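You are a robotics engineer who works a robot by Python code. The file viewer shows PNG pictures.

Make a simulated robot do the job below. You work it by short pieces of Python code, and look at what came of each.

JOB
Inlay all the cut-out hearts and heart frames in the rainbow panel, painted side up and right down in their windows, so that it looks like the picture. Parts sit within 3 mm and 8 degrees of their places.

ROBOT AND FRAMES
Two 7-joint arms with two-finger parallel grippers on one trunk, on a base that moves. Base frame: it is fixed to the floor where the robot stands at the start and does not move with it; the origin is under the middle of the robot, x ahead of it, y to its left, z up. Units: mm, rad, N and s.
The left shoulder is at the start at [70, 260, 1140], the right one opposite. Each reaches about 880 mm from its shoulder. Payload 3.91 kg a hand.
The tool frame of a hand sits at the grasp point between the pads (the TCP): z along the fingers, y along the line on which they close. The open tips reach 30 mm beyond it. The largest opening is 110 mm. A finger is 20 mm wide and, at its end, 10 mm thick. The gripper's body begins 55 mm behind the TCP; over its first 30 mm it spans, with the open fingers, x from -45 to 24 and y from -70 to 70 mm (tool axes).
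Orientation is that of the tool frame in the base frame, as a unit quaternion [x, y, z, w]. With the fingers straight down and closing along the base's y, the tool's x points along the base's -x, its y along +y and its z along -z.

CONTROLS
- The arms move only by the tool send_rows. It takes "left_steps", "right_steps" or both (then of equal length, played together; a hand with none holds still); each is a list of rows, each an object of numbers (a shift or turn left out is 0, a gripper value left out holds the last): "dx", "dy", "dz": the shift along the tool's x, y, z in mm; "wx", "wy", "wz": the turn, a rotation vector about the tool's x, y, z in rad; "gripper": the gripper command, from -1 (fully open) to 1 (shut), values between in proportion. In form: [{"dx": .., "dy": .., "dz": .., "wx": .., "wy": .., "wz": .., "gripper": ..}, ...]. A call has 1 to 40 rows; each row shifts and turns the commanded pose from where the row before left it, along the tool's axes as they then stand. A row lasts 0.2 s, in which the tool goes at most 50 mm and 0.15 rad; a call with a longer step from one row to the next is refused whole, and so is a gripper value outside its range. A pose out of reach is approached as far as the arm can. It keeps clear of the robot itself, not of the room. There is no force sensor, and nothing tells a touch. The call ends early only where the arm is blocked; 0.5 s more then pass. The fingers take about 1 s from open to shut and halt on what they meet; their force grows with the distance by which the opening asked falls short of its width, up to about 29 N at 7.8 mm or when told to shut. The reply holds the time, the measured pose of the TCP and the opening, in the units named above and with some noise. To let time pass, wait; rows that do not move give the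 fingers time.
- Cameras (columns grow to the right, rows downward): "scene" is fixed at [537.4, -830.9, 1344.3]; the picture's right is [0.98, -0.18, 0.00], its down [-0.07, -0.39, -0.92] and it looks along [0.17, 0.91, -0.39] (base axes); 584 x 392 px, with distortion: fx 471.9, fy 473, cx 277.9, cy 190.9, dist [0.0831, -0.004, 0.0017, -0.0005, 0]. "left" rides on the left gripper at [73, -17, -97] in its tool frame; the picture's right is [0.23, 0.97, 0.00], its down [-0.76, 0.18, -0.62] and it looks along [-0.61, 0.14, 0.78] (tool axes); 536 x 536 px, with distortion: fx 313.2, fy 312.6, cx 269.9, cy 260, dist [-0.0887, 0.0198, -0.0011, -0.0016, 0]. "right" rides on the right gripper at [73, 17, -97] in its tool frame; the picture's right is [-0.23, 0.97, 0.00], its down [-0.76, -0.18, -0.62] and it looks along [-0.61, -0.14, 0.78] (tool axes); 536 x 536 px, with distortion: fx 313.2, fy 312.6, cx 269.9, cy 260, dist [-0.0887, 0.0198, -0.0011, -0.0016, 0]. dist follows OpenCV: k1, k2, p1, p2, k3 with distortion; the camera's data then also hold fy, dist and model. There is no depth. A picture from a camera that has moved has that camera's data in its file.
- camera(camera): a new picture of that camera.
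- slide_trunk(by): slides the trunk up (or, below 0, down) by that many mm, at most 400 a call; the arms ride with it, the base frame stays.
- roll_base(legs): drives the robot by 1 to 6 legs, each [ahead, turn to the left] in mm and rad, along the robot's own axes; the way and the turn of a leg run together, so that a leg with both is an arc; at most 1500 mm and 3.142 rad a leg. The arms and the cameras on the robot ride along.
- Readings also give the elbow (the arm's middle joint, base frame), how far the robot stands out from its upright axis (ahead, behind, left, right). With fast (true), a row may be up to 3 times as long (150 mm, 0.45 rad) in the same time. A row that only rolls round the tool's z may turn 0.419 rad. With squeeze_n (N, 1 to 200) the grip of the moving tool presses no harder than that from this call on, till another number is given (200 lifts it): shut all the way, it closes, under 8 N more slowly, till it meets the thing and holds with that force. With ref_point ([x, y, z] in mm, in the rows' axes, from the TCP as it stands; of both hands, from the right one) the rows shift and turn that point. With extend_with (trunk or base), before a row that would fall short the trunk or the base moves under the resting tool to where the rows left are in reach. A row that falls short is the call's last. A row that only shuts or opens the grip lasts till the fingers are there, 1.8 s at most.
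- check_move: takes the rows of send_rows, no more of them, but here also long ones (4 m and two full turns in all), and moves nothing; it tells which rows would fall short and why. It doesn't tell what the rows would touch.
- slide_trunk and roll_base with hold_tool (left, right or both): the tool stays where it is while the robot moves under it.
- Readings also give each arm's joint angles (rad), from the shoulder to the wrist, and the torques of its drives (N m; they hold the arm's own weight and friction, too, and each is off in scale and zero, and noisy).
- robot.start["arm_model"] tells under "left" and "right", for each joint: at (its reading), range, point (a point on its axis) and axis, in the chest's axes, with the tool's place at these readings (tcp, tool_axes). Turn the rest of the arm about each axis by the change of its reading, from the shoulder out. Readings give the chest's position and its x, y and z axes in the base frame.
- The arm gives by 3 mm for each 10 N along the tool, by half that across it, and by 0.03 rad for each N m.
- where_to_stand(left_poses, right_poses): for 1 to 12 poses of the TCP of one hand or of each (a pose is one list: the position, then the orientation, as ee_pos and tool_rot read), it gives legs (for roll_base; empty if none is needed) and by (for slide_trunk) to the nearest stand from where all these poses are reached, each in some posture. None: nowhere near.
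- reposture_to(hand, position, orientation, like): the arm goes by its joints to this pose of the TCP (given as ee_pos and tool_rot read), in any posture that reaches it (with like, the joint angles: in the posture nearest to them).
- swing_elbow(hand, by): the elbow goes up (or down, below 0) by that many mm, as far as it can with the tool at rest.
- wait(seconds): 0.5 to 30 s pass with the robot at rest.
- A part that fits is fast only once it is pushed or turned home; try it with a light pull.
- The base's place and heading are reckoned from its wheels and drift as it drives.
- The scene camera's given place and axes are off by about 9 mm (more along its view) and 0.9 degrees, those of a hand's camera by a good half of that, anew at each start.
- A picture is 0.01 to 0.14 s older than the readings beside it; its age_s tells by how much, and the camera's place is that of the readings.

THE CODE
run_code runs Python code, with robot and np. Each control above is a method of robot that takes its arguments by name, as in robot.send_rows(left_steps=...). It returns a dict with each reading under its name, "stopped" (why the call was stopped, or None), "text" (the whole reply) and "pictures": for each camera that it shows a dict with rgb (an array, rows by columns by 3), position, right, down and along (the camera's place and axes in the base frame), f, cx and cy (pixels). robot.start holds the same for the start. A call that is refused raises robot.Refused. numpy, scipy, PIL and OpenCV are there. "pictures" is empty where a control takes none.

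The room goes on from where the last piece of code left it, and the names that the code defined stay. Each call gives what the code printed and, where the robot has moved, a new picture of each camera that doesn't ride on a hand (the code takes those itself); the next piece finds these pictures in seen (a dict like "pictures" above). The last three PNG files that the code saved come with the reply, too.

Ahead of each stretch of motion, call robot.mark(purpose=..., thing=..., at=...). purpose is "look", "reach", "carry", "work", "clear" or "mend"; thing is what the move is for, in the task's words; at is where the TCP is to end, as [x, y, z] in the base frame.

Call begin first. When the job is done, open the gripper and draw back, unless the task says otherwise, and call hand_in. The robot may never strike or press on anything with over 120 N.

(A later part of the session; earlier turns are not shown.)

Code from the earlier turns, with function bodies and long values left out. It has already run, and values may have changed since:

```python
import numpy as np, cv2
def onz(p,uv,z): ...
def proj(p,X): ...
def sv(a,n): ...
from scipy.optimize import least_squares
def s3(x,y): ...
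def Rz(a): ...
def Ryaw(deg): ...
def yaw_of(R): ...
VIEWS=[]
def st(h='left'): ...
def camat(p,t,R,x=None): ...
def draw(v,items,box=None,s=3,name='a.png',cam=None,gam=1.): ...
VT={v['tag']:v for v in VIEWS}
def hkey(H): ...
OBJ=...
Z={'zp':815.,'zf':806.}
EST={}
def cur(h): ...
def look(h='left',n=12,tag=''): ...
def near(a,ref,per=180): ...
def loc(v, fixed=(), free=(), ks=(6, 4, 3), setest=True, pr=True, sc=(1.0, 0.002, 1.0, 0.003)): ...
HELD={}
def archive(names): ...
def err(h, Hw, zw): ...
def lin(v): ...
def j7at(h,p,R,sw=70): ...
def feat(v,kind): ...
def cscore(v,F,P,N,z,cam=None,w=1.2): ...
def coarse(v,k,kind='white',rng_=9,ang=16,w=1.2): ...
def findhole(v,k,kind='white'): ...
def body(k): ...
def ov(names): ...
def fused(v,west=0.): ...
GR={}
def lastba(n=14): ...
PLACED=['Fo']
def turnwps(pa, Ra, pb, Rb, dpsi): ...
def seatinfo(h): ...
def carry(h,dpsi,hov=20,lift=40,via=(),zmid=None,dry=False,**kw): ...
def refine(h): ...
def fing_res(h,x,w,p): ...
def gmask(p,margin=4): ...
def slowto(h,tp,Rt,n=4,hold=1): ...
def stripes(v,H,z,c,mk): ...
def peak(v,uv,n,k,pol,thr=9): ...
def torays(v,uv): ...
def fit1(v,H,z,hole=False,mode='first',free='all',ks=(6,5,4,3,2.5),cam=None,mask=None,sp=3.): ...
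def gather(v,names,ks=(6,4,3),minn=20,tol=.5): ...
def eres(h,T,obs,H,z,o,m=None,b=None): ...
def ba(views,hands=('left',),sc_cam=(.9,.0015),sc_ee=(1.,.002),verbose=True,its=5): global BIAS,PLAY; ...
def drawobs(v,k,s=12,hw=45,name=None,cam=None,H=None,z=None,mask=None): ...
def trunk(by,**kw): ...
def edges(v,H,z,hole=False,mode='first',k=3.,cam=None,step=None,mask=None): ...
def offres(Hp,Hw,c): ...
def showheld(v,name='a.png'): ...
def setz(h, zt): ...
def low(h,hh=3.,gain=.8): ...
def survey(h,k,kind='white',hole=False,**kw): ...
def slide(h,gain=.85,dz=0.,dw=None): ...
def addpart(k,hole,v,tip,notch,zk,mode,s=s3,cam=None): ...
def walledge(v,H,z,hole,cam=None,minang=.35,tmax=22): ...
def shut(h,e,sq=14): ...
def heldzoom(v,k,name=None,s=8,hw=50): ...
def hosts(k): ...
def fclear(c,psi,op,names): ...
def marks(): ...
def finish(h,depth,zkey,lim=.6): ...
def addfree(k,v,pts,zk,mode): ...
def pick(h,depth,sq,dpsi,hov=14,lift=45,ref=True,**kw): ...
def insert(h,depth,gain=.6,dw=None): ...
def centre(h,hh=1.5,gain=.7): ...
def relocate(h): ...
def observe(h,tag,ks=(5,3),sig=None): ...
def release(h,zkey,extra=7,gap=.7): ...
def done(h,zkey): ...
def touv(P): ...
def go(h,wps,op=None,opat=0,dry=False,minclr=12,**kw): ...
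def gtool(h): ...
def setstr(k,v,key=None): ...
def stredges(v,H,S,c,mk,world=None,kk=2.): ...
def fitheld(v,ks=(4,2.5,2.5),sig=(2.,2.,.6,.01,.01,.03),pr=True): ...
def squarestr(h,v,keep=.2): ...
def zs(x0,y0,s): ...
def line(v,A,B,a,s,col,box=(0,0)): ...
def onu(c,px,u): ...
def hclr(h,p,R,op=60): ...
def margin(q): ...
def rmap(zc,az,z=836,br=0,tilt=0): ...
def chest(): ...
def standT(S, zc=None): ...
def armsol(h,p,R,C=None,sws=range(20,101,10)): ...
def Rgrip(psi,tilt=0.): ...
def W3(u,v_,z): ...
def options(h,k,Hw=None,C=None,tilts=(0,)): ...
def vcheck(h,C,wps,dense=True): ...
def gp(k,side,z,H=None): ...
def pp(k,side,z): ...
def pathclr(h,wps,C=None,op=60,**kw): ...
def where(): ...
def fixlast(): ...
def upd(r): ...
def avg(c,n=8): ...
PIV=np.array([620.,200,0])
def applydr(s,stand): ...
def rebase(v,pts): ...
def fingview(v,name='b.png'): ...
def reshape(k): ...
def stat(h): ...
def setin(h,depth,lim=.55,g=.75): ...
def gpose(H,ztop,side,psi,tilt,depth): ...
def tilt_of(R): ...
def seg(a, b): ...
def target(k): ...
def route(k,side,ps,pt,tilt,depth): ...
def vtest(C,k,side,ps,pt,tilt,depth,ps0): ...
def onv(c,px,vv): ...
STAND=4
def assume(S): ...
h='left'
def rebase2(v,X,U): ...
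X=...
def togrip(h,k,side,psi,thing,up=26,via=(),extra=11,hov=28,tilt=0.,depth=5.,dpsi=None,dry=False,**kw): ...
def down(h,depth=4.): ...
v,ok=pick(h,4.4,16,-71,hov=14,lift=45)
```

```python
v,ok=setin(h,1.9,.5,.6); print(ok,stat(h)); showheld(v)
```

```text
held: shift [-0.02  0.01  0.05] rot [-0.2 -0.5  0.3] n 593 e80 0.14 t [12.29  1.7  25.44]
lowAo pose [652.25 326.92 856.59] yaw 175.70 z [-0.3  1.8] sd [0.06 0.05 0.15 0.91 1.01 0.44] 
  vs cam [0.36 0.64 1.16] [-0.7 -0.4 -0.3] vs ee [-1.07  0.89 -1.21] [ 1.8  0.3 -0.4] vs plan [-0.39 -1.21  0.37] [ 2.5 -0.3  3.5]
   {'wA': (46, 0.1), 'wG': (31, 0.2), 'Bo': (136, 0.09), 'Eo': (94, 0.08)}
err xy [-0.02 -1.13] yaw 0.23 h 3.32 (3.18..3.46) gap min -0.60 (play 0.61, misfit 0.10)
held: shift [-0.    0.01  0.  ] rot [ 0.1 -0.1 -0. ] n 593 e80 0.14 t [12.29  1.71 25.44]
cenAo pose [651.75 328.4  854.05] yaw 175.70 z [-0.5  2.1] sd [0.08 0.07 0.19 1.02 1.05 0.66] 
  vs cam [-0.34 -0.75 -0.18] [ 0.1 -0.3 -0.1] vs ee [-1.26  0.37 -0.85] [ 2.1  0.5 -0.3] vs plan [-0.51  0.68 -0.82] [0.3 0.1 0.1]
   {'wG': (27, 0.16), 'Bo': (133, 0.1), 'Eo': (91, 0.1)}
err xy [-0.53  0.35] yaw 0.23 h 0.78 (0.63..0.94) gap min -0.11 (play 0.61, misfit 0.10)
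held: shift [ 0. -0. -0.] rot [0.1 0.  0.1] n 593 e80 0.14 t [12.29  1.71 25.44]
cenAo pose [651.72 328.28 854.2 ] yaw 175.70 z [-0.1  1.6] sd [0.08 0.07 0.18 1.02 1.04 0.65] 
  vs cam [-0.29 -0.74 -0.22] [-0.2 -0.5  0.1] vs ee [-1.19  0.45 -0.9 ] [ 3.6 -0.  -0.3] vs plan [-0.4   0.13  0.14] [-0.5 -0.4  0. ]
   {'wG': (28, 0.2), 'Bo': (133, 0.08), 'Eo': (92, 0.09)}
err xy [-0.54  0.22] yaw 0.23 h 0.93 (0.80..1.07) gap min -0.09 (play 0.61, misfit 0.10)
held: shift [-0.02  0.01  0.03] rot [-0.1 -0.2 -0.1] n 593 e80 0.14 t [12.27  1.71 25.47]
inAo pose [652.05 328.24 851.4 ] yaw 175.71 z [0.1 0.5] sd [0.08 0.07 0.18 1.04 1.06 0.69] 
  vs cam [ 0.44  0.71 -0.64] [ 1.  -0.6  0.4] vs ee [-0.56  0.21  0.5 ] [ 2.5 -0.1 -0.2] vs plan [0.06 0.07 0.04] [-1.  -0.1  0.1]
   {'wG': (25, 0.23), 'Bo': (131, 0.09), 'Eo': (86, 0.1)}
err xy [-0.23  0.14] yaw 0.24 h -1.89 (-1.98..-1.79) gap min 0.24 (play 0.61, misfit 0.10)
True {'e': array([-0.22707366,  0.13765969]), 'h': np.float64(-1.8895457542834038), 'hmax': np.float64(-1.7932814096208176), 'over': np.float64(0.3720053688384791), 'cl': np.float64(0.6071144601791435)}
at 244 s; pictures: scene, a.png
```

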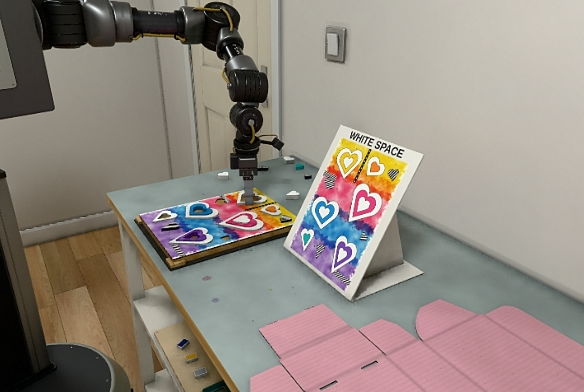

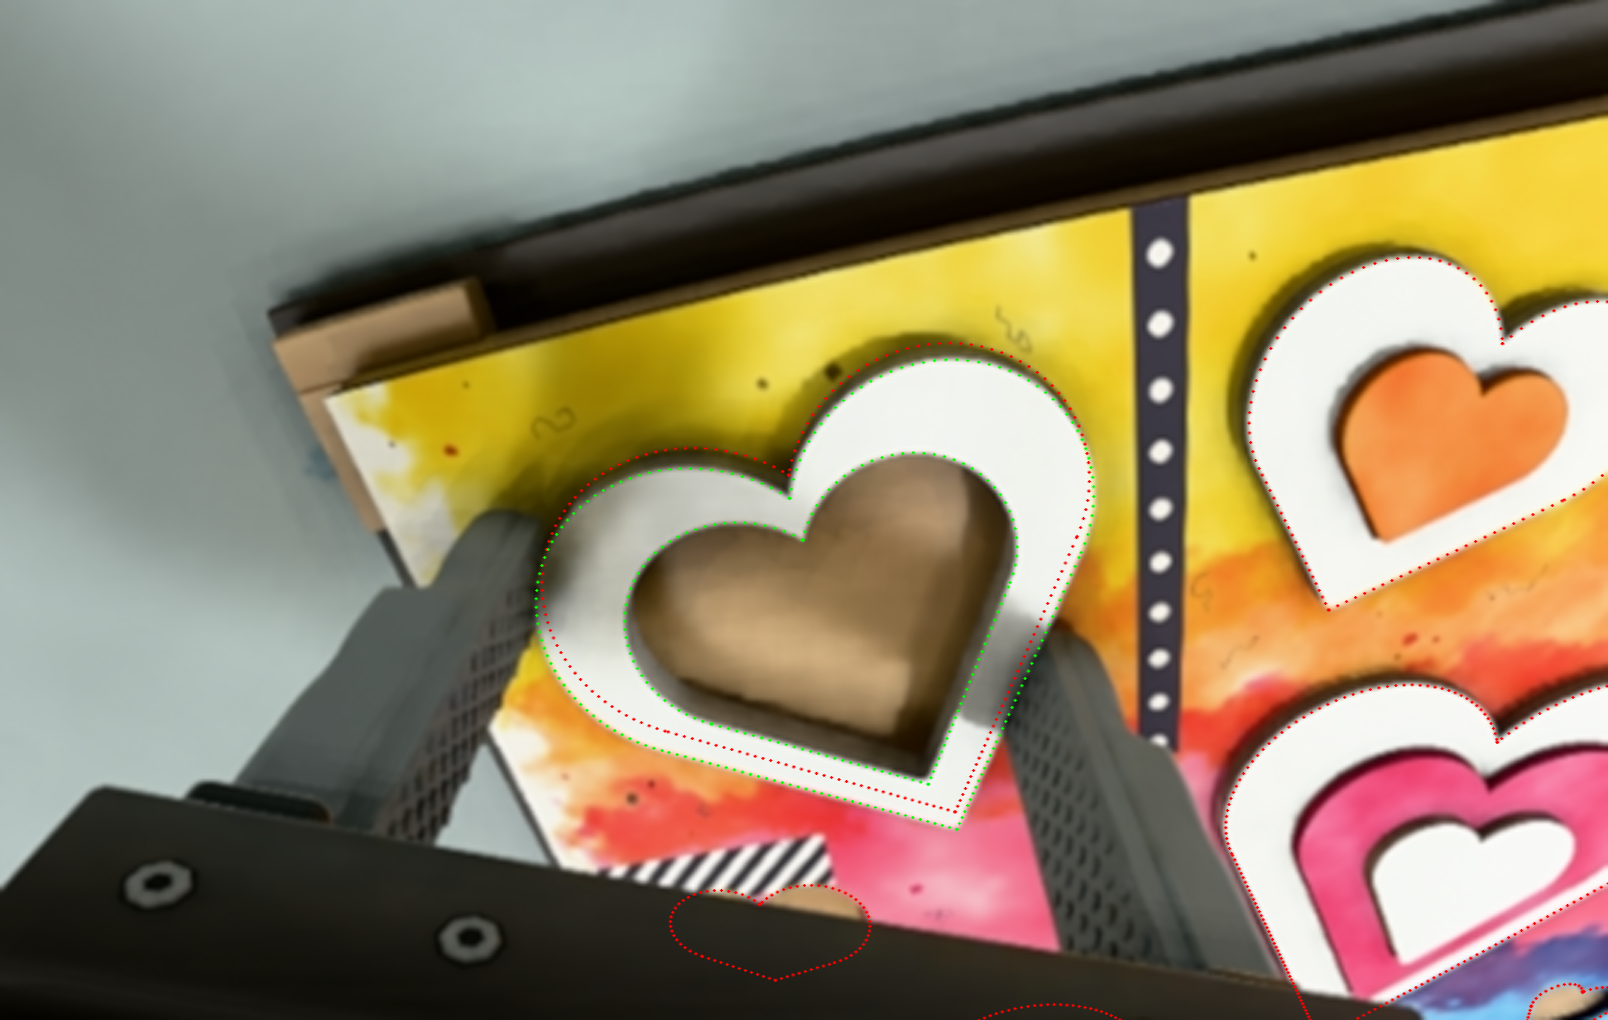

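```python
v=release(h,'zo'); showheld(v,'b.png'); s=stat(h); print(s)
if s['hmax']<-3.2:
    done(h,'zo'); print(PLACED); options(h,'Jc')
    if togrip(h,'Jc',0,-130,'',dry=True):
        v=togrip(h,'Jc',0,-130,'white heart'); survey(h,'Jc','white',rng_=5,ang=8)
```

```text
left t 245.6 pos [653.71 328.13 851.8 ] yaw 175.7 z-axis [-0.    -0.002 -1.   ] open 86.3 q [1.532, 1.234, -2.093, 1.759, -1.023, -0.112, -0.258] elbow [606.67, 520.07, 1239.8] chest [-2.42, 307.45, 1262.3]
held: shift [-0.05 -0.01  0.51] rot [-1.9 -1.1 -0.1] n 656 e80 0.14 t [12.22  1.7  27.21]
relAo pose [652.35 328.06 850.87] yaw 175.69 z [-0.2  0.6] sd [0.08 0.07 0.18 1.04 1.06 0.69] 
  vs cam [ 0.48  0.73 -0.71] [ 1.3 -0.7  0.2] vs ee [-1.36 -0.07 -0.93] [ 2.6  0.1 -0.6] vs plan [ 0.3  -0.19  0.32] [ 0.1  0.2 -0.3]
   {'wG': (25, 0.22), 'Bo': (132, 0.08), 'Eo': (82, 0.09)}
err xy [ 0.01 -0.07] yaw 0.23 h -4.17 (-4.24..-4.04) gap min 0.45 (play 0.61, misfit 0.10)
top over expected -0.19
{'e': array([ 0.00791487, -0.07297184]), 'h': np.float64(-4.170450870435502), 'hmax': np.float64(-4.045223472230987), 'over': np.float64(0.1506405760904047), 'cl': np.float64(0.6071144601791435)}
['Fo', 'Ho', 'Is', 'Bo', 'Bm', 'Eo', 'Em', 'Ec', 'Cs', 'Jo', 'Jm', 'Fm', 'Ao']
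Jc side 0 w 28.9 foot 23/31 psi -130->-136 tilt 0 | r 544 j7 0.16 sw 40-100 arm 223 hand 166/111 | r 390 j7 1.24 sw 50-90 arm 297 hand 173/446 [(36.1, 'Is')]
Jc side 0 w 28.9 foot 23/31 psi 50->44 tilt 0 | r 544 j7 -2.98 sw 40-100 arm 223 hand 143/126 | r 390 j7 -1.90 sw 50-90 arm 297 hand 169/477 [(36.1, 'Is')]
Jc side 1 w 29.7 foot 23/29 psi -8->-14 tilt 0 | r 542 j7 2.29 sw 40-100 arm 226 hand 163/125 | r 387 j7 -2.90 sw 50-90 arm 298 hand 195/470 [(38.6, 'Is')]
Jc side 1 w 29.7 foot 23/29 psi 172->166 tilt 0 | r 542 j7 -0.85 sw 40-100 arm 226 hand 167/95 | r 387 j7 0.24 sw 50-90 arm 298 hand 154/436 [(38.6, 'Is')]
clearance stand 157 wall 111
12 every row is in reach
left t 248.2 pos [784.53 352.27 873.9 ] yaw -130.3 z-axis [-0.004 -0.002 -1.   ] open 40.0 q [1.576, 1.147, -2.089, 1.189, -1.091, 0.192, 0.272] elbow [616.38, 487.11, 1239.9] chest [-2.12, 307.75, 1254.2]
coarse Jc 60.0 [1. 0. 0.]
Jc fit [785.85 356.8    0.3    7.73   9.16   7.18  30.25  -3.13] 0.09 93 | expected [ 7.72  9.05  7.15 30.17 -2.75]
stand 2 [-0.01  0.01 -0.05] stand 4 [-0.31  0.1  -0.27] BA cost 2136.6 bias [ 0.05  0.12  0.05 -0.12] play 0.664 {'zc': 813.94, 'zf': 807.97, 'zm': 811.04, 'zmp': 826.97, 'zo': 823.88, 'zp': 819.86, 'zs': 810.04} [array([ 2.01,  3.28, -9.87,  3.  , -0.98, -7.66]), array([-0.87, -4.04, -0.1 ,  0.31, -1.46, -2.73])]
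['Jc', 'Ao'] [785.54 356.97   0.31   7.71   9.05   7.15  30.14  -2.77] dx [-0.01 -0.35 -0.13]
at 248 s; pictures: scene, b.png, a.png
```

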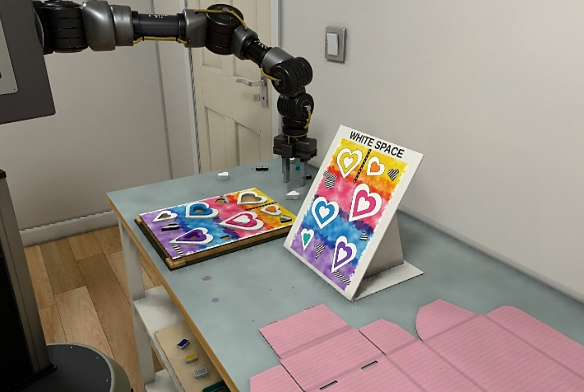

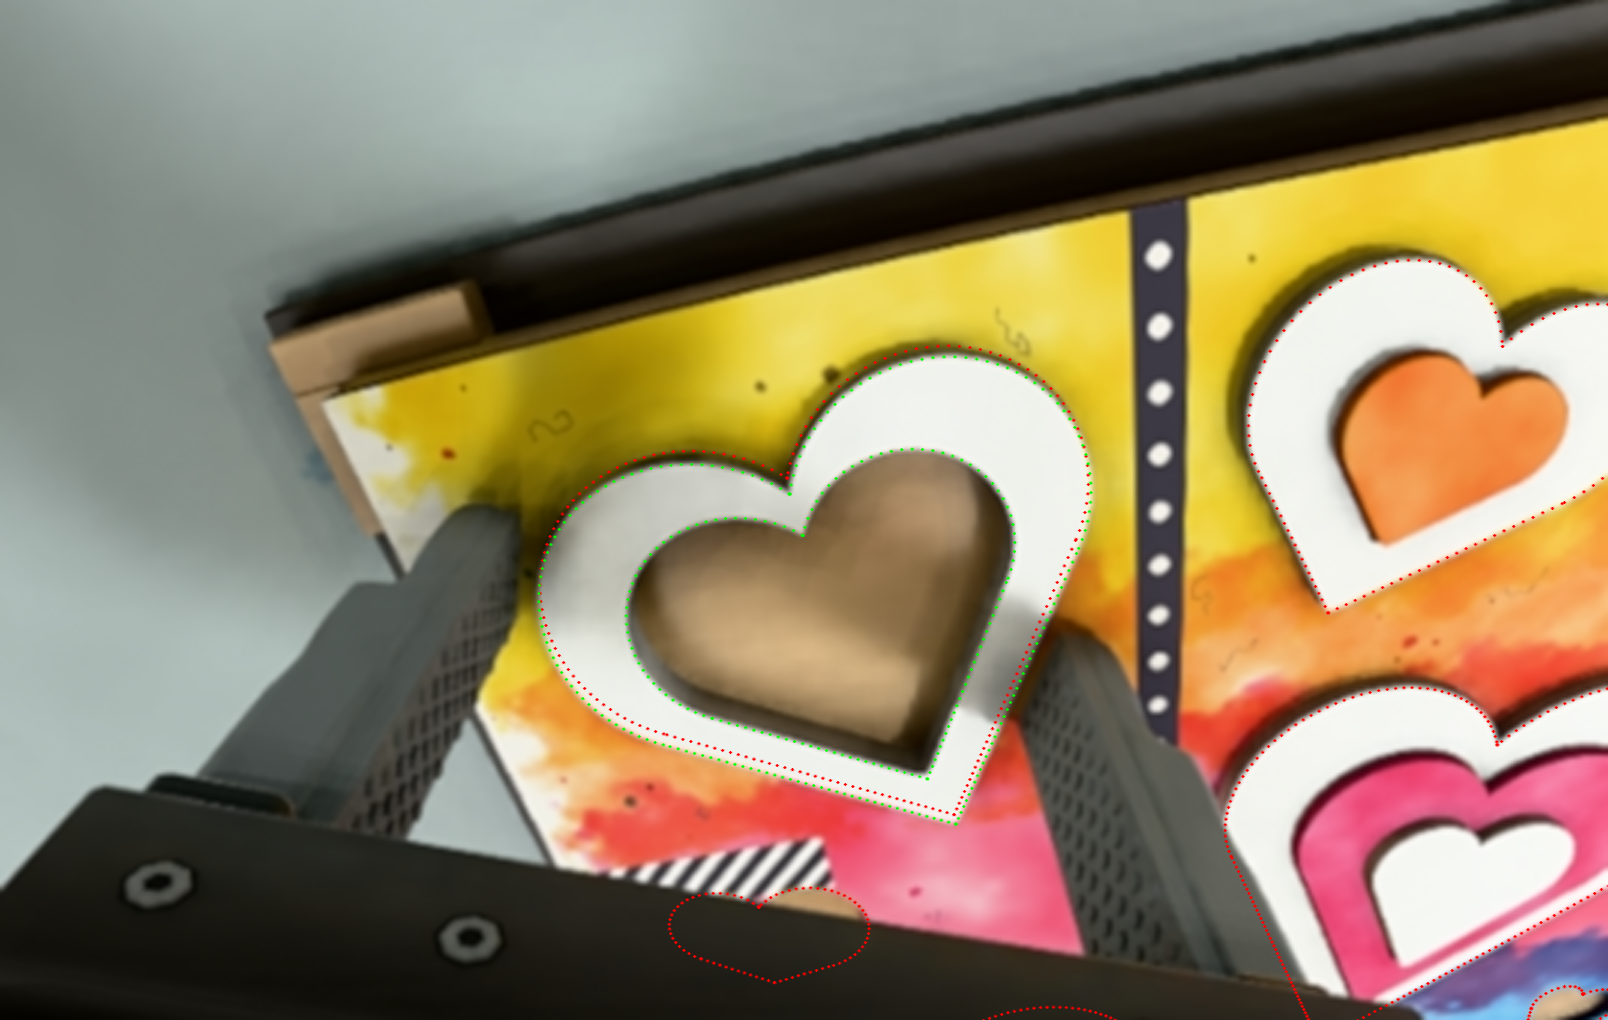

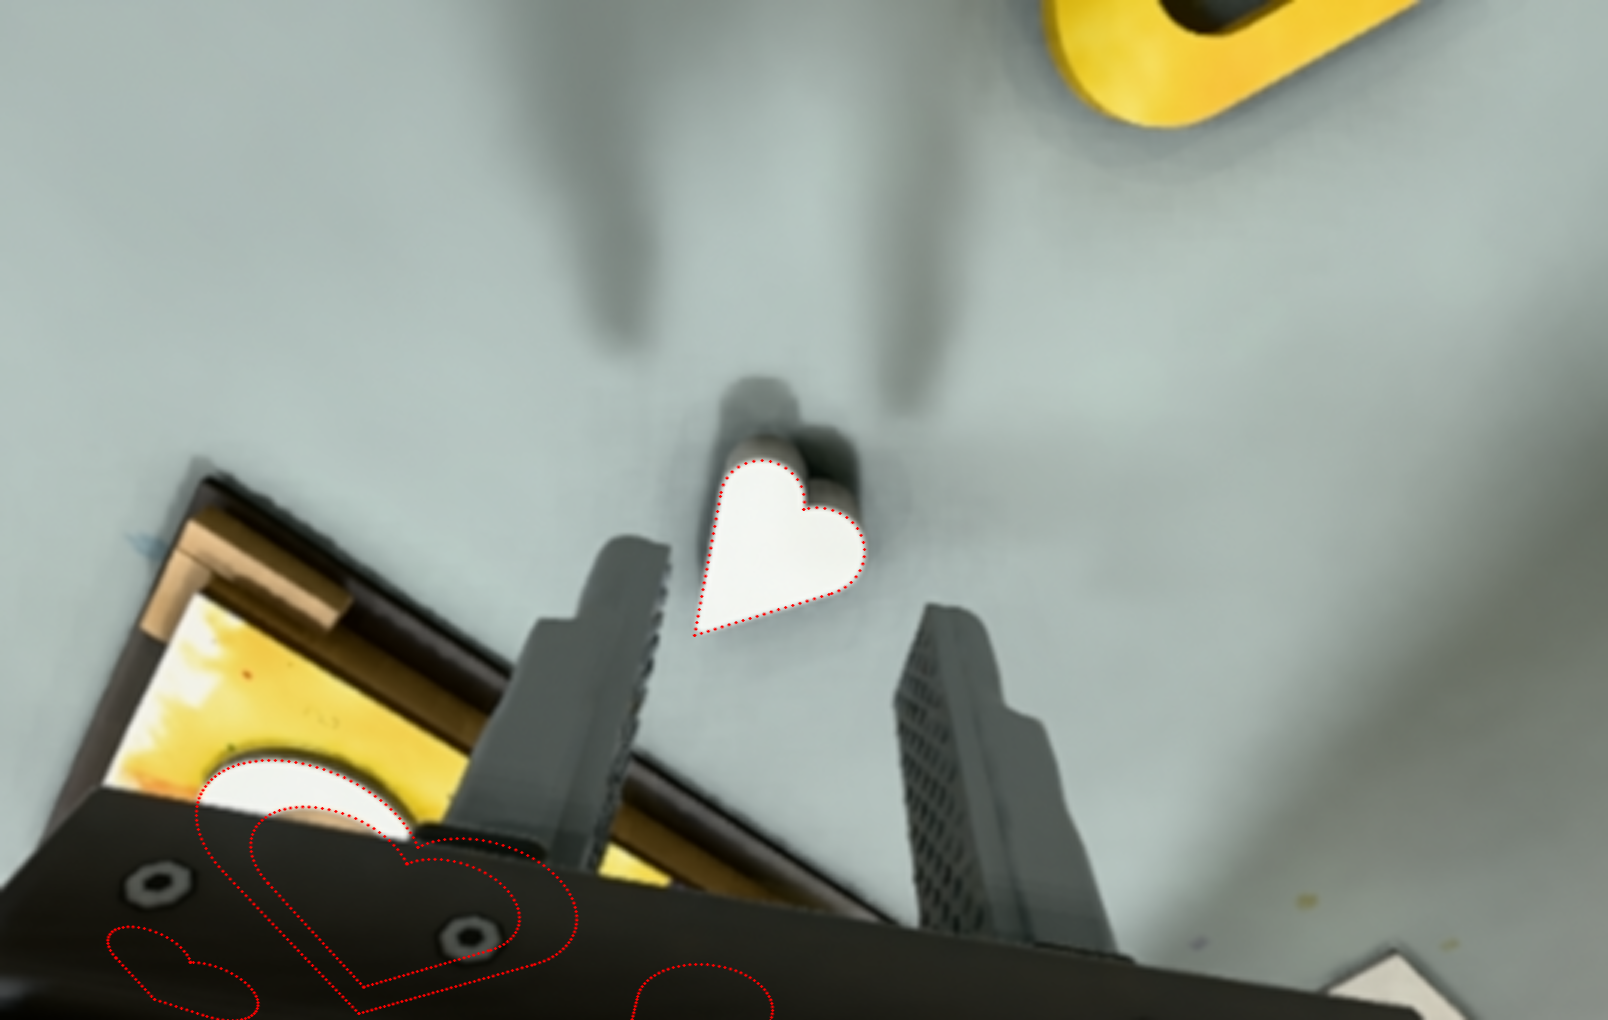

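```python
v,ok=pick(h,5.,12,-6,hov=14,lift=48,ref=False); print(ok,stat(h),gtool(h))
```

```text
left t 249.4 pos [784.16 354.72 839.3 ] yaw -130.3 z-axis [ 0.001  0.003 -1.   ] open 40.0 q [1.522, 1.114, -2.155, 1.159, -0.977, 0.216, 0.307] elbow [616.58, 477.01, 1223.6] chest [-3.21, 308.62, 1251.5]
atJc pose [783.39 354.92 839.92] yaw -130.19 z [0.6 1.6] sd [0.71 0.71 0.25 1.64 1.63 1.66] 
  vs cam [ 0.77 -0.2   1.11] [ 0.5 -0.3 -0.7] vs ee [-0.77  0.2   0.62] [-1.   0.3  1.6] vs plan [-0.2   1.3   0.98] [ 1.6 -0.6  0.2]
   {'Jc': (112, 0.12)}
grasp in tool [-1.53  1.55 25.98] yaw -0.0
left t 251.0 pos [784.46 354.43 838.9 ] yaw -130.3 z-axis [ 0.001  0.003 -1.   ] open 28.3 q [1.52, 1.112, -2.155, 1.154, -0.976, 0.218, 0.305] elbow [615.38, 477.11, 1226.1] chest [-3.31, 308.61, 1251.6]
held: shift [-0.08 -1.52 -0.37] rot [-0.2 -0.7  3.1] n 84 e80 0.12 t [ 2.16 -0.62 25.61]
width 28.85
gripJc pose [783.71 354.62 838.62] yaw -130.20 z [0.2 1.5] sd [0.71 0.71 0.71 1.66 1.66 1.66] 
  vs cam [ 0.75 -0.19  0.28] [ 0.5 -0.3 -0.7] vs ee [-0.75  0.19 -0.28] [-1.1  0.7  1.5] vs plan [ 0.33 -0.3  -1.3 ] [-0.1  0.4 -0.1]
   {}
top in tool by landmarks 24.68 (0 points)
left t 254.0 pos [507.45 126.68 878.5 ] yaw -135.7 z-axis [ 0.002  0.005 -1.   ] open 28.3 q [1.513, 0.688, -1.967, 1.894, -1.178, -0.176, 1.274] elbow [605.89, 312.68, 1238.2] chest [-3.2, 308.42, 1268.7]
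held: shift [0.01 0.04 0.01] rot [ 0.2  0.2 -0.4] n 75 e80 0.18 t [ 2.3  -0.61 25.38]
overJc pose [507.62 127.59 878.11] yaw -135.58 z [1.5 5.1] sd [0.06 0.07 0.08 1.04 0.99 0.24] 
  vs cam [ 0.45 -0.71  1.08] [ 1.5  2.1 -1.7] vs ee [ 0.17  0.91 -0.39] [-0.1  0.6  1.5] vs plan [ 0.11 -2.31 -2.24] [ 2.9 -0.4  2.9]
   {'wG': (63, 0.15), 'Ho': (56, 0.1), 'Ho_in': (21, 0.08), 'Eo': (88, 0.17), 'Jo': (133, 0.12), 'Jm_in': (22, 0.39)}
err xy [ 0.15 -2.2 ] yaw 0.19 h 11.76 (11.71..11.81) gap min -1.55 (play 0.70, misfit 0.06)
True {'e': array([ 0.15350918, -2.20136671]), 'h': np.float64(11.763862066098), 'hmax': np.float64(11.809876211635697), 'over': np.float64(2.2330036167563883), 'cl': np.float64(0.6968450327109392)} (array([-1.52,  0.04, 25.37]), np.float64(0.20619368470636346))
at 254 s; pictures: scene, a.png
```

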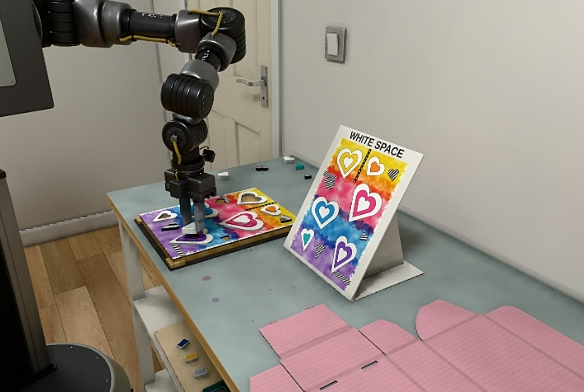

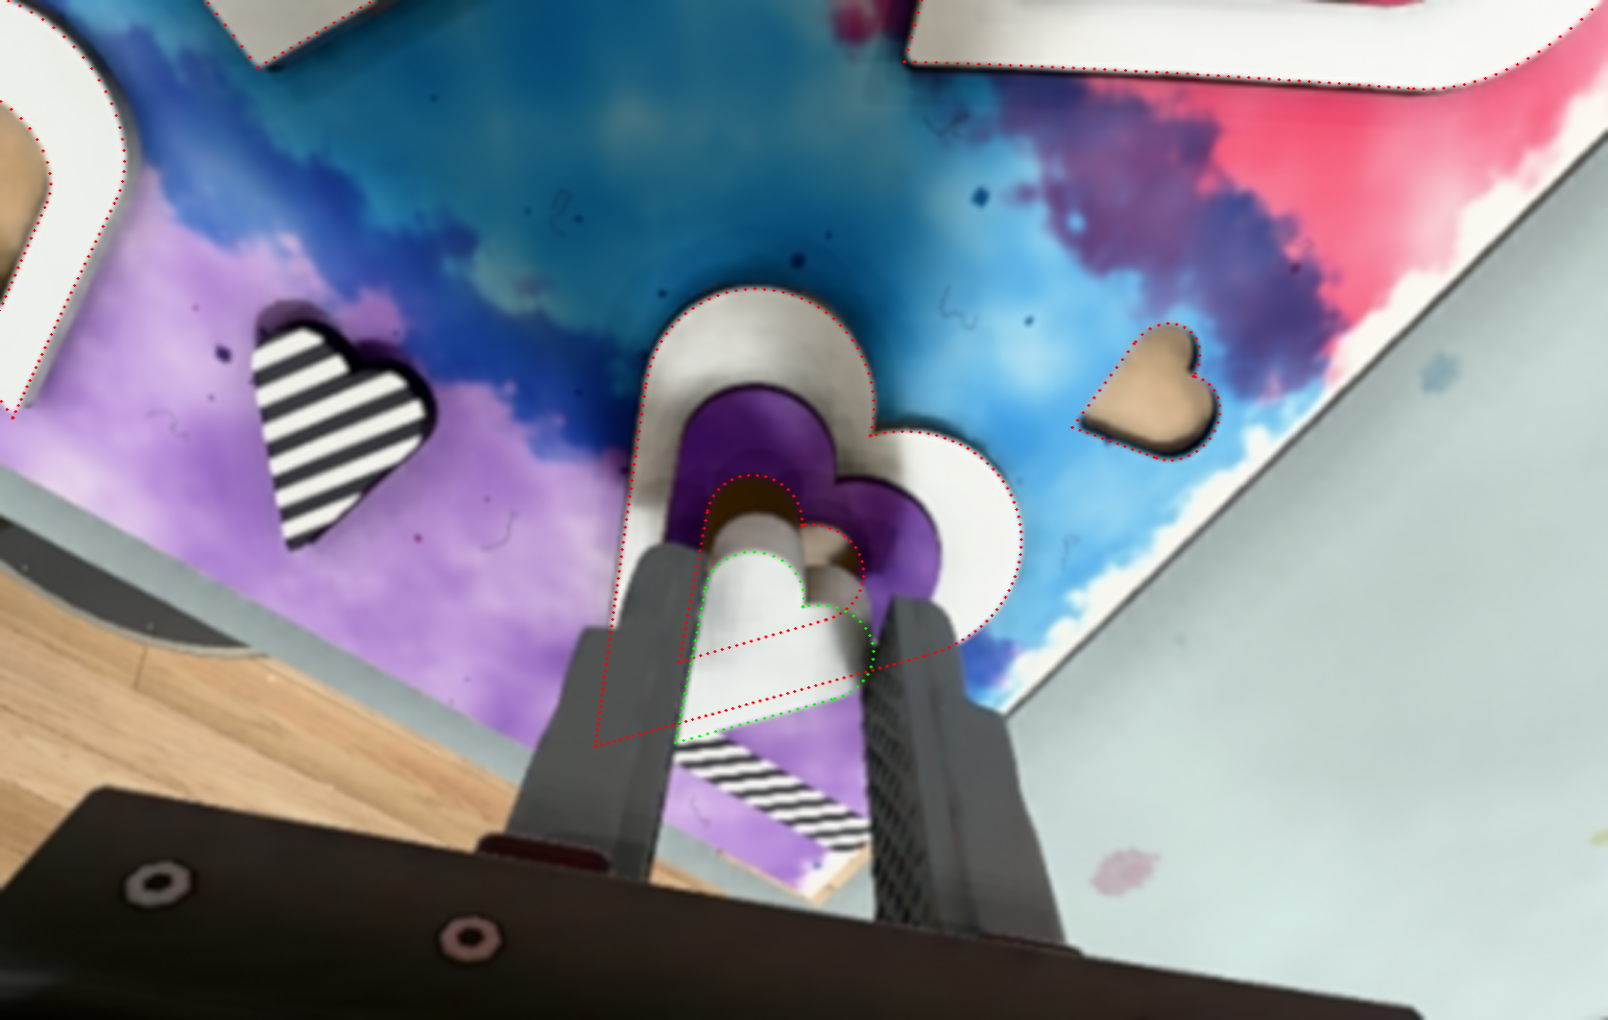

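```python
relocate(h); print(stat(h))
v,ok=setin(h,2.4,.55,.65); print(ok,stat(h)); showheld(v)
```

```text
overJc pose [507.47 127.67 878.14] yaw -135.58 z [2.8 4.4] sd [0.1  0.08 0.08 1.08 1.2  0.26] 
  vs cam [ 0.3  -0.62  1.12] [ 0.7  0.8 -1.6] vs ee [ 0.02  0.99 -0.36] [-0.8 -0.6  1.6] vs plan [-0.04 -2.22 -2.2 ] [ 2.2 -1.6  3. ]
   {'wG': (63, 0.15), 'Ho': (56, 0.09), 'Ho_in': (21, 0.08), 'Eo': (88, 0.15), 'Jm': (70, 0.44), 'Jm_in': (22, 1.85), 'Jo': (134, 0.11), 'Jo_in': (76, 0.14)}
Jm moved [0.291 1.453 0.025]
Jo moved [-0.12   0.018 -0.001]
err xy [-0.29 -3.43] yaw -1.25 h 11.80 (11.73..11.84) gap min -2.75 (play 0.70, misfit 0.06)
{'e': array([-0.28935492, -3.43098137]), 'h': np.float64(11.799163384167514), 'hmax': np.float64(11.835826897753691), 'over': np.float64(3.4489632679329896), 'cl': np.float64(0.6968450327065991)}
held: shift [-0.03 -0.03  0.  ] rot [-0.  -0.   6.6] n 32 e80 0.08 t [ 2.27 -0.64 25.38]
lowJc pose [508.47 130.23 869.99] yaw -135.08 z [3.7 5.2] sd [0.05 0.05 0.06 0.84 0.9  0.23] 
  vs cam [ 0.37  0.17 -0.77] [-0.5  1.  -1.4] vs ee [-0.67  0.45  0.29] [-0.  -1.5 -0.6] vs plan [0.74 0.29 0.64] [ 2.4 -1.9 -5.5]
   {'wG': (63, 0.15), 'Fo': (26, 0.05), 'Ho': (48, 0.08), 'Eo': (90, 0.17), 'Jo': (161, 0.13)}
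err xy [ 0.69 -0.82] yaw -1.13 h 3.65 (3.55..3.70) gap min -0.41 (play 0.70, misfit 0.06)
held: shift [ 0.07 -0.22  0.02] rot [ 0.4  0.9 14.2] n 75 e80 0.39 t [ 2.35 -0.87 25.4 ]
cenJc pose [507.27 132.2  867.39] yaw -134.11 z [4.1 4.9] sd [0.05 0.05 0.05 0.83 0.91 0.23] 
  vs cam [ 0.06 -0.45 -0.16] [-0.3 -1.  -1.2] vs ee [ 0.23  1.02 -0.51] [0.7 0.7 3. ] vs plan [-0.72  1.39 -0.55] [-0.4 -0.5  2.2]
   {'wG': (64, 0.17), 'Fo': (25, 0.05), 'Ho': (50, 0.08), 'Eo': (90, 0.16), 'Jo': (156, 0.12)}
err xy [-0.64  1.37] yaw -0.97 h 1.03 (0.90..1.09) gap min -1.22 (play 0.70, misfit 0.06)
held: shift [-0.1  0.2  0. ] rot [ 0.1  0.  -7.3] n 39 e80 0.13 t [ 2.25 -0.67 25.4 ]
cenJc pose [508.31 130.66 867.94] yaw -133.62 z [3.8 5.3] sd [0.05 0.05 0.05 0.84 0.93 0.24] 
  vs cam [ 1.08 -0.67 -0.12] [ 0.3 -0.5 -0.3] vs ee [0.37 0.18 0.04] [-0.7  0.1  0.9] vs plan [ 0.59 -0.58  0.55] [ 0.4  0.2 -3.3]
   {'wG': (63, 0.14), 'Fo': (21, 0.06), 'Ho': (44, 0.06), 'Eo': (89, 0.16), 'Jo': (158, 0.12)}
err xy [ 0.45 -0.35] yaw -0.06 h 1.57 (1.45..1.64) gap min 0.13 (play 0.70, misfit 0.06)
held: shift [-0.04  0.    0.12] rot [ 4.  16.5  2.5] n 80 e80 0.10 t [ 2.21 -0.66 25.52]
inJc pose [507.29 131.32 865.59] yaw -133.63 z [4.7 4.8] sd [0.07 0.06 0.06 0.9  1.09 0.25] 
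  vs cam [ 0.76 -0.98  0.75] [0.7 0.7 1.1] vs ee [-0.85  0.64  0.49] [0.6 0.  0.7] vs plan [-0.8   0.49  1.62] [-0.5 -0.9 -0.2]
   {'wG': (64, 0.13), 'Fo': (21, 0.08), 'Ho': (43, 0.11), 'Eo': (88, 0.15), 'Jo': (157, 0.11), 'Jo_in': (66, 0.22)}
Jm moved [0. 0. 0.]
Jo moved [-0.027  0.019  0.001]
err xy [-0.44  0.46] yaw -0.22 h -0.89 (-1.41..-0.61) gap min -0.10 (play 0.70, misfit 0.06)
False {'e': array([-0.44271727,  0.46147117]), 'h': np.float64(-0.8879690617386586), 'hmax': np.float64(-0.6087677677780903), 'over': np.float64(0.7841943188528948), 'cl': np.float64(0.6968450327065991)}
at 258 s; pictures: scene, a.png
```

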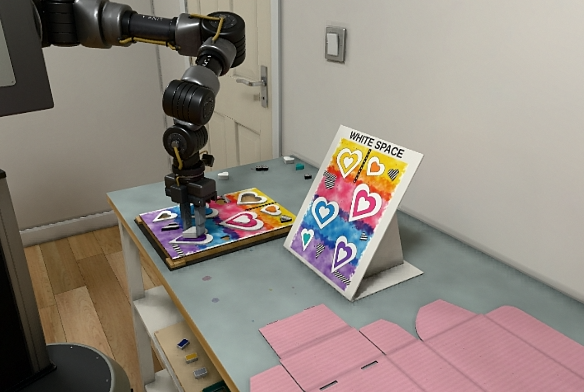

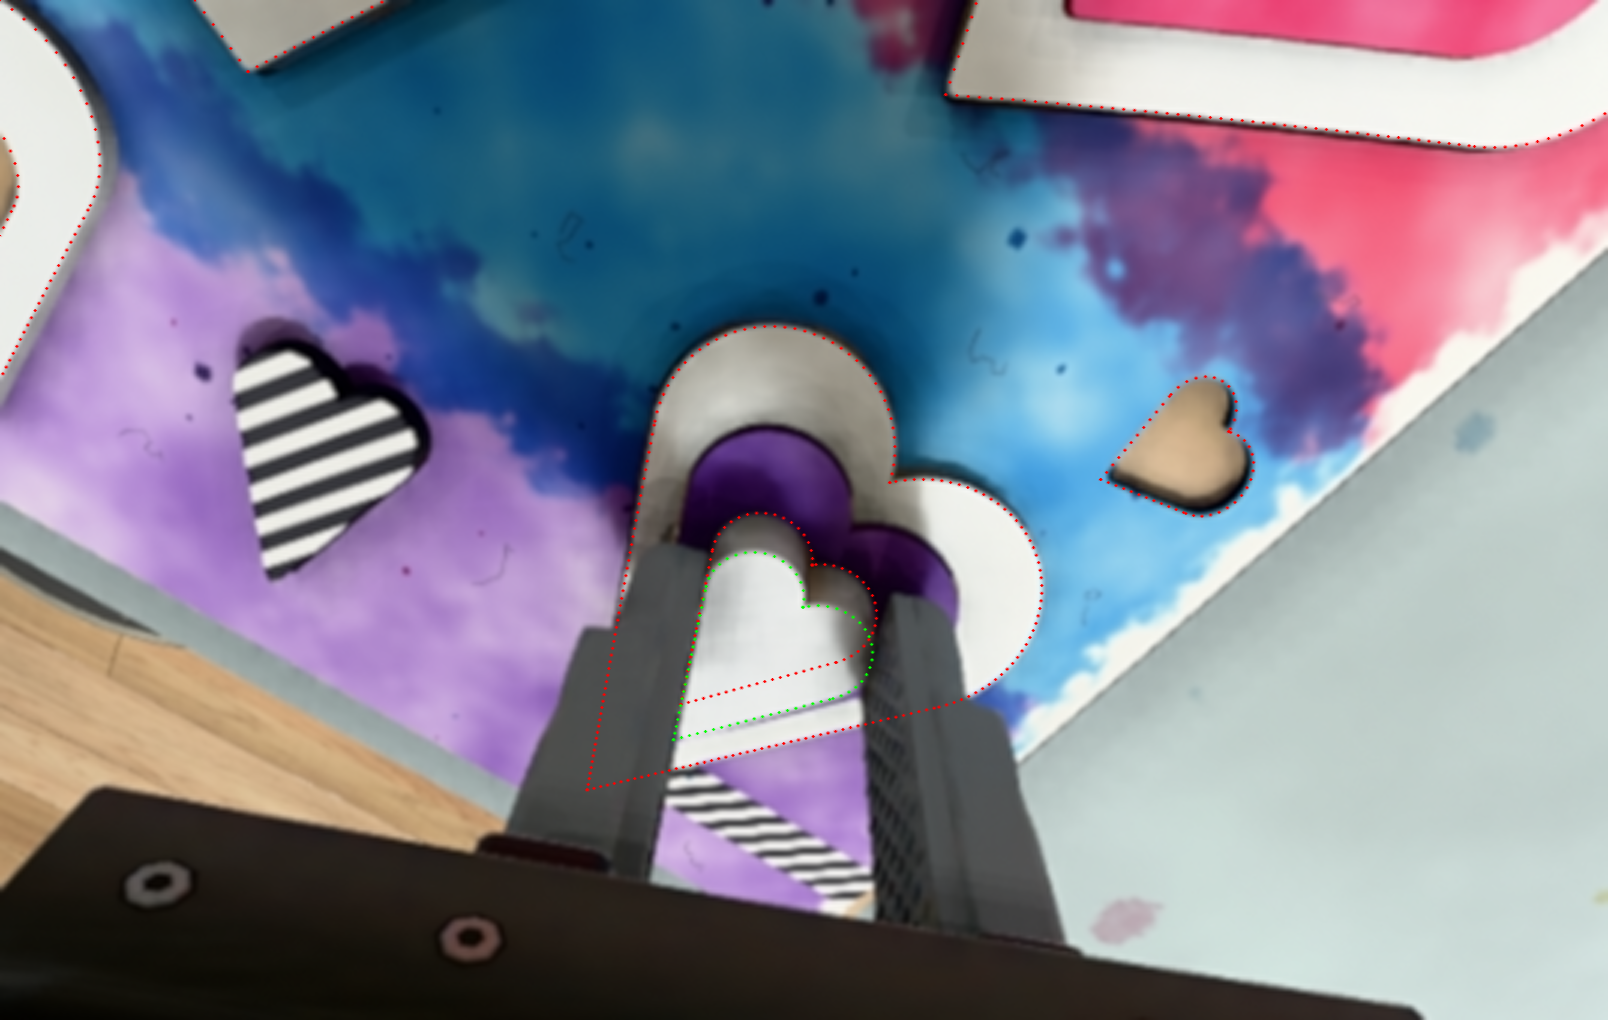

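```python
ks_=[k for k in OBJ if k.startswith('Jm@')]; print({k:OBJ[k]['H'][:3].round(3).tolist() for k in ks_})
good=ks_[-2]
for n in('Jm','Jm_in'):
    OBJ[n]['H']=OBJ[good.replace('Jm',n)]['H'].copy()
    for u in VIEWS[-6:]:
        for k in list(u['obs']):
            if k.split('@')[0]==n: u['obs'].pop(k)
hd=HELD[h]; h0=VT['overJc']['held']; cur_=(hd['t'].copy(),hd['R'].copy()); hd['t'],hd['R']=h0['t'].copy(),h0['R'].copy()
fitheld(v,sig=(.5,.5,.3,.01,.02,.003),ks=(2.5,2.5)); print(gtool(h)); k,w,Hw,zw=seatinfo(h); err(h,Hw,zw); print(stat(h))
vo=VT['overJc']; a=draw(vo,ov(['Jm','Jm_in']),box=(205,110,335,240),s=7,name=None,gam=.6); b=draw(v,ov(['Jm','Jm_in']),box=(205,125,335,255),s=7,name=None,gam=.6); sv(np.hstack([a,b]),'a.png')
```

```text
{'Jm@18': [1045.819, -10.181, -0.229], 'Jm@29': [515.415, 133.99, 0.209], 'Jm@30': [515.706, 135.442, 0.234]}
held: shift [0.02 0.   0.05] rot [-6.4 26.6  1.6] n 79 e80 0.17 t [ 2.32 -0.61 25.43]
(array([-1.5 ,  0.04, 25.52]), np.float64(0.30208779787676576))
err xy [0.22 1.78] yaw 2.04 h -0.80 (-1.71..-0.47) gap min -1.11 (play 0.70, misfit 0.06)
{'e': array([0.21952802, 1.78001762]), 'h': np.float64(-0.796143570162485), 'hmax': np.float64(-0.47339498076200925), 'over': np.float64(1.8094179613731087), 'cl': np.float64(0.6968450327109392)}
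at 258 s; pictures: a.png
```

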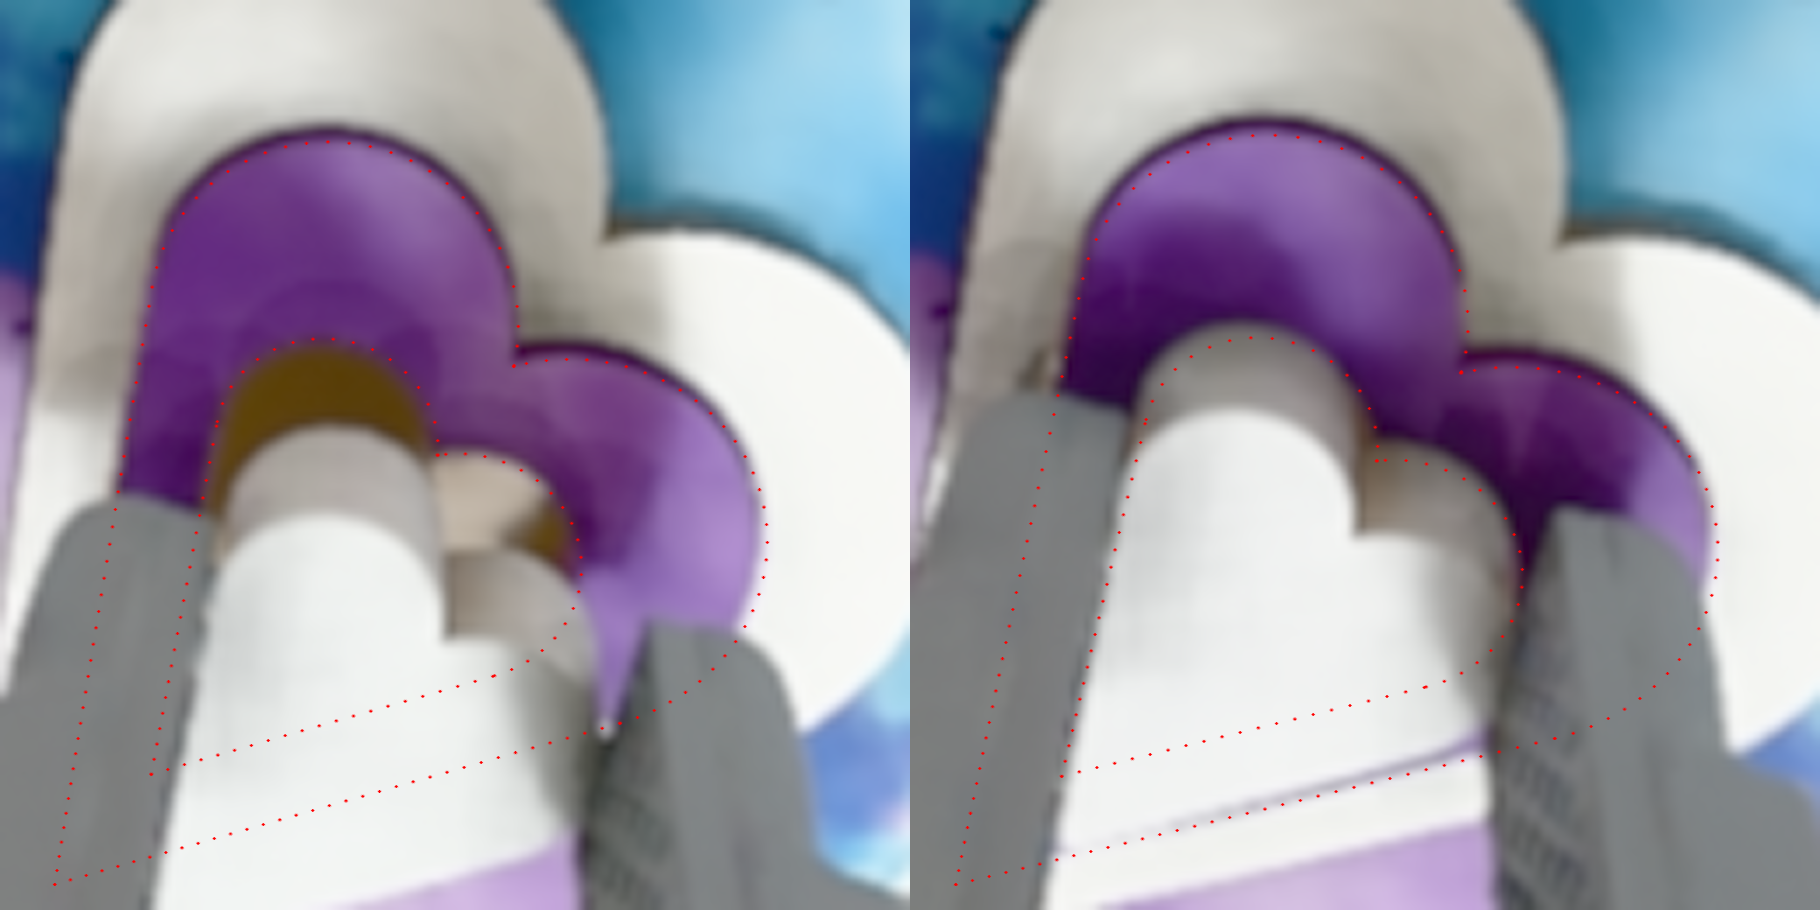

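```python
def relocate(h):
    v=VIEWS[-1]; k=GR[h]['k']; hs=hosts(k); hb=[n for x in hs for n in body(x)]; ms=marks()
    for n in hb: v['obs'].pop(n,None)
    if hb: archive(hb)
    old={n:OBJ[n]['H'].copy() for n in hb}
    T=loc(v,[n for n in ms if n not in hb],[tuple(body(x)) for x in hs],ks=(4,3))
    for x in hs:
        rms=[np.sqrt(np.mean(eres(h,T,v['obs'][n],OBJ[n]['H'],Z[OBJ[n]['z']],OBJ[n])**2)) for n in body(x) if n in v['obs']]; d=(OBJ[x]['H']-old[x])[:3]
        if rms and (max(rms)>.3 or np.linalg.norm(d[:2])>1. or abs(d[2])>.015):
            print(x,'refit rejected',d.round(3))
            for n in body(x): OBJ[n]['H']=old[n]; v['obs'].pop(n,None)
        else: print(x,'moved',d.round(3))
    k,w,Hw,zw=seatinfo(h); return err(h,Hw,zw)
def _observe(h,tag,ks=(5,3),sig=None):
    k,w,Hw,zw=seatinfo(h); v=look(h,tag=tag+k); small=OBJ[k]['H'][3]<12.5
    sg=sig or ((.15,.1,.05,.002,.002,.002) if small else (1.,1.,.4,.004,.004,.02))
    fitheld(v,sig=sg); loc(v,marks(),ks=ks); k,w,Hw,zw=seatinfo(h); return v,err(h,Hw,zw)
def observe(h,tag,ks=(5,3),sig=None):
    k,w,Hw,zw=seatinfo(h)
    if sig and tag!='rel' and OBJ[k]['H'][3]<12.5: sig=(.5,.3,.3,.01,.02,.003)
    if tag in('in','slide','rel') and hosts(k):
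        v=look(h,tag=tag+k); fitheld(v,sig=sig); return v,relocate(h)
    return _observe(h,tag,ks,sig)
s=stat(h); p0,R0_=cur(h); robot.mark(purpose='mend',thing='white heart',at=[float(p0[0]),float(p0[1]-1.7),float(p0[2]-6)])
slowto(h,p0+np.r_[-.7*s['e'],3.0],Rz(np.radians(-1.75))@R0_); v,Ht=observe(h,'cen',sig=(.5,.3,.3,.01,.02,.003)); print(stat(h),gtool(h))
draw(v,ov(['Jm','Jm_in']),box=(205,125,335,255),s=7,gam=.6);
```

```text
held: shift [-0.04  0.02 -0.02] rot [-1.6 -5.6  0.4] n 37 e80 0.20 t [ 2.28 -0.59 25.41]
cenJc pose [507.77 130.13 867.33] yaw -135.00 z [3.6 0.7] sd [0.05 0.05 0.05 0.83 0.92 0.24] 
  vs cam [ 0.81 -0.25  0.04] [ 0.6 -0.9 -0.8] vs ee [ 0.62  1.15 -0.17] [-0.8  0.1  0.9] vs plan [ 0.64  0.06 -1.26] [-4.   1.2  6.5]
   {'wG': (63, 0.15), 'Fo': (23, 0.05), 'Ho': (43, 0.09), 'Eo': (89, 0.16), 'Jo': (163, 0.13)}
err xy [0.66 0.28] yaw 0.66 h 0.96 (0.24..1.16) gap min -0.11 (play 0.70, misfit 0.06)
{'e': array([0.65869846, 0.27906726]), 'h': np.float64(0.955126308988838), 'hmax': np.float64(1.1626235419804516), 'over': np.float64(0.8058168778224581), 'cl': np.float64(0.6968450327109392)} (array([-1.55,  0.06, 25.48]), np.float64(0.3216605760660798))
at 259 s; pictures: scene, a.png
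```

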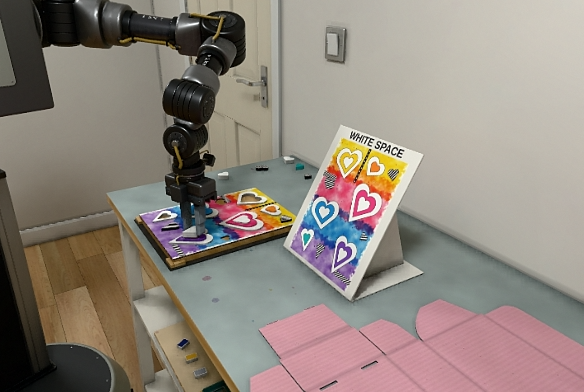

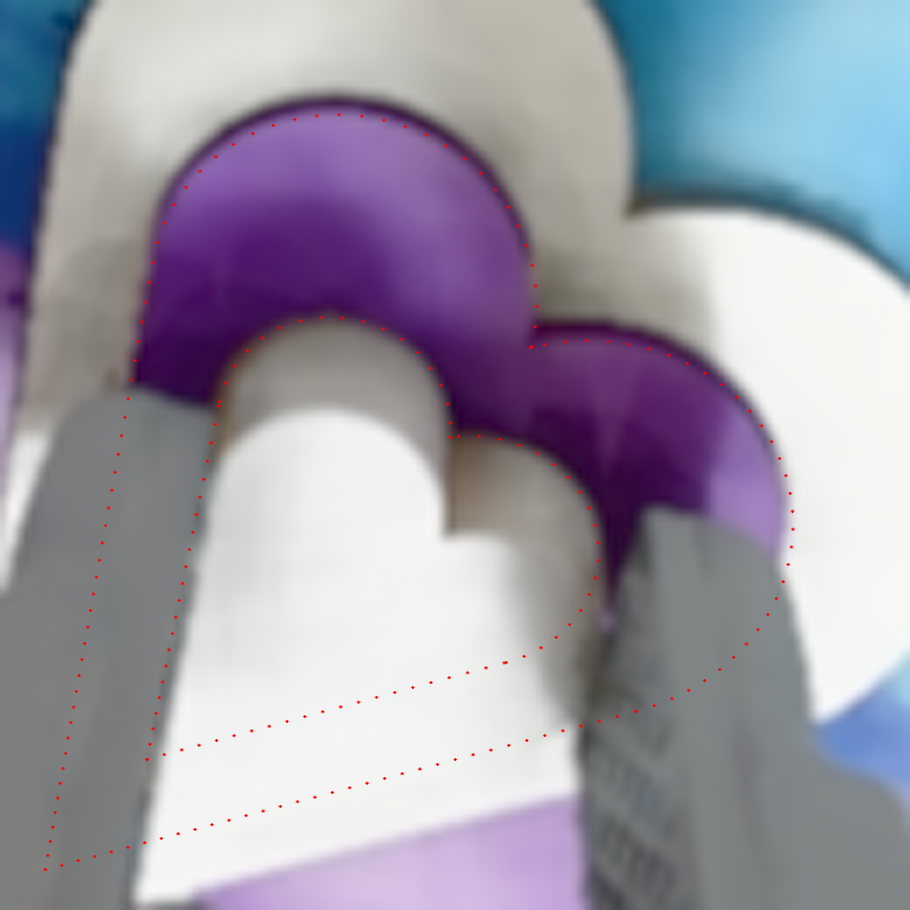

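```python
robot.mark(purpose='carry',thing='white heart',at=[float(x) for x in cur(h)[0]-[0,0,9]])
v,Ht=insert(h,2.4,.7); print(stat(h)); showheld(v)
```

```text
held: shift [-0.   -0.04  0.  ] rot [ 3.8 -9.5 -0.6] n 84 e80 0.13 t [ 2.28 -0.63 25.41]
inJc pose [507.99 129.73 862.95] yaw -135.52 z [2.5 1.5] sd [0.07 0.06 0.06 0.9  1.09 0.27] 
  vs cam [ 0.99 -0.21  0.42] [ 0.  -0.6  1. ] vs ee [-0.05 -0.05  0.55] [-1.1 -1.4  0.1] vs plan [ 0.67 -0.21 -1.02] [ 0.8  1.1 -2.5]
   {'wG': (67, 0.14), 'Fo': (24, 0.06), 'Ho': (33, 0.08), 'Eo': (87, 0.17), 'Jo': (166, 0.12), 'Jo_in': (64, 0.26)}
Jm moved [0. 0. 0.]
Jo moved [ 0.273 -0.095  0.002]
err xy [ 0.68 -0.13] yaw 0.18 h -3.42 (-3.81..-3.31) gap min -0.03 (play 0.70, misfit 0.06)
{'e': array([ 0.68409986, -0.13228001]), 'h': np.float64(-3.4228652889325986), 'hmax': np.float64(-3.306391798483787), 'over': np.float64(0.7243509148550229), 'cl': np.float64(0.6968450327109392)}
at 260 s; pictures: scene, a.png
```

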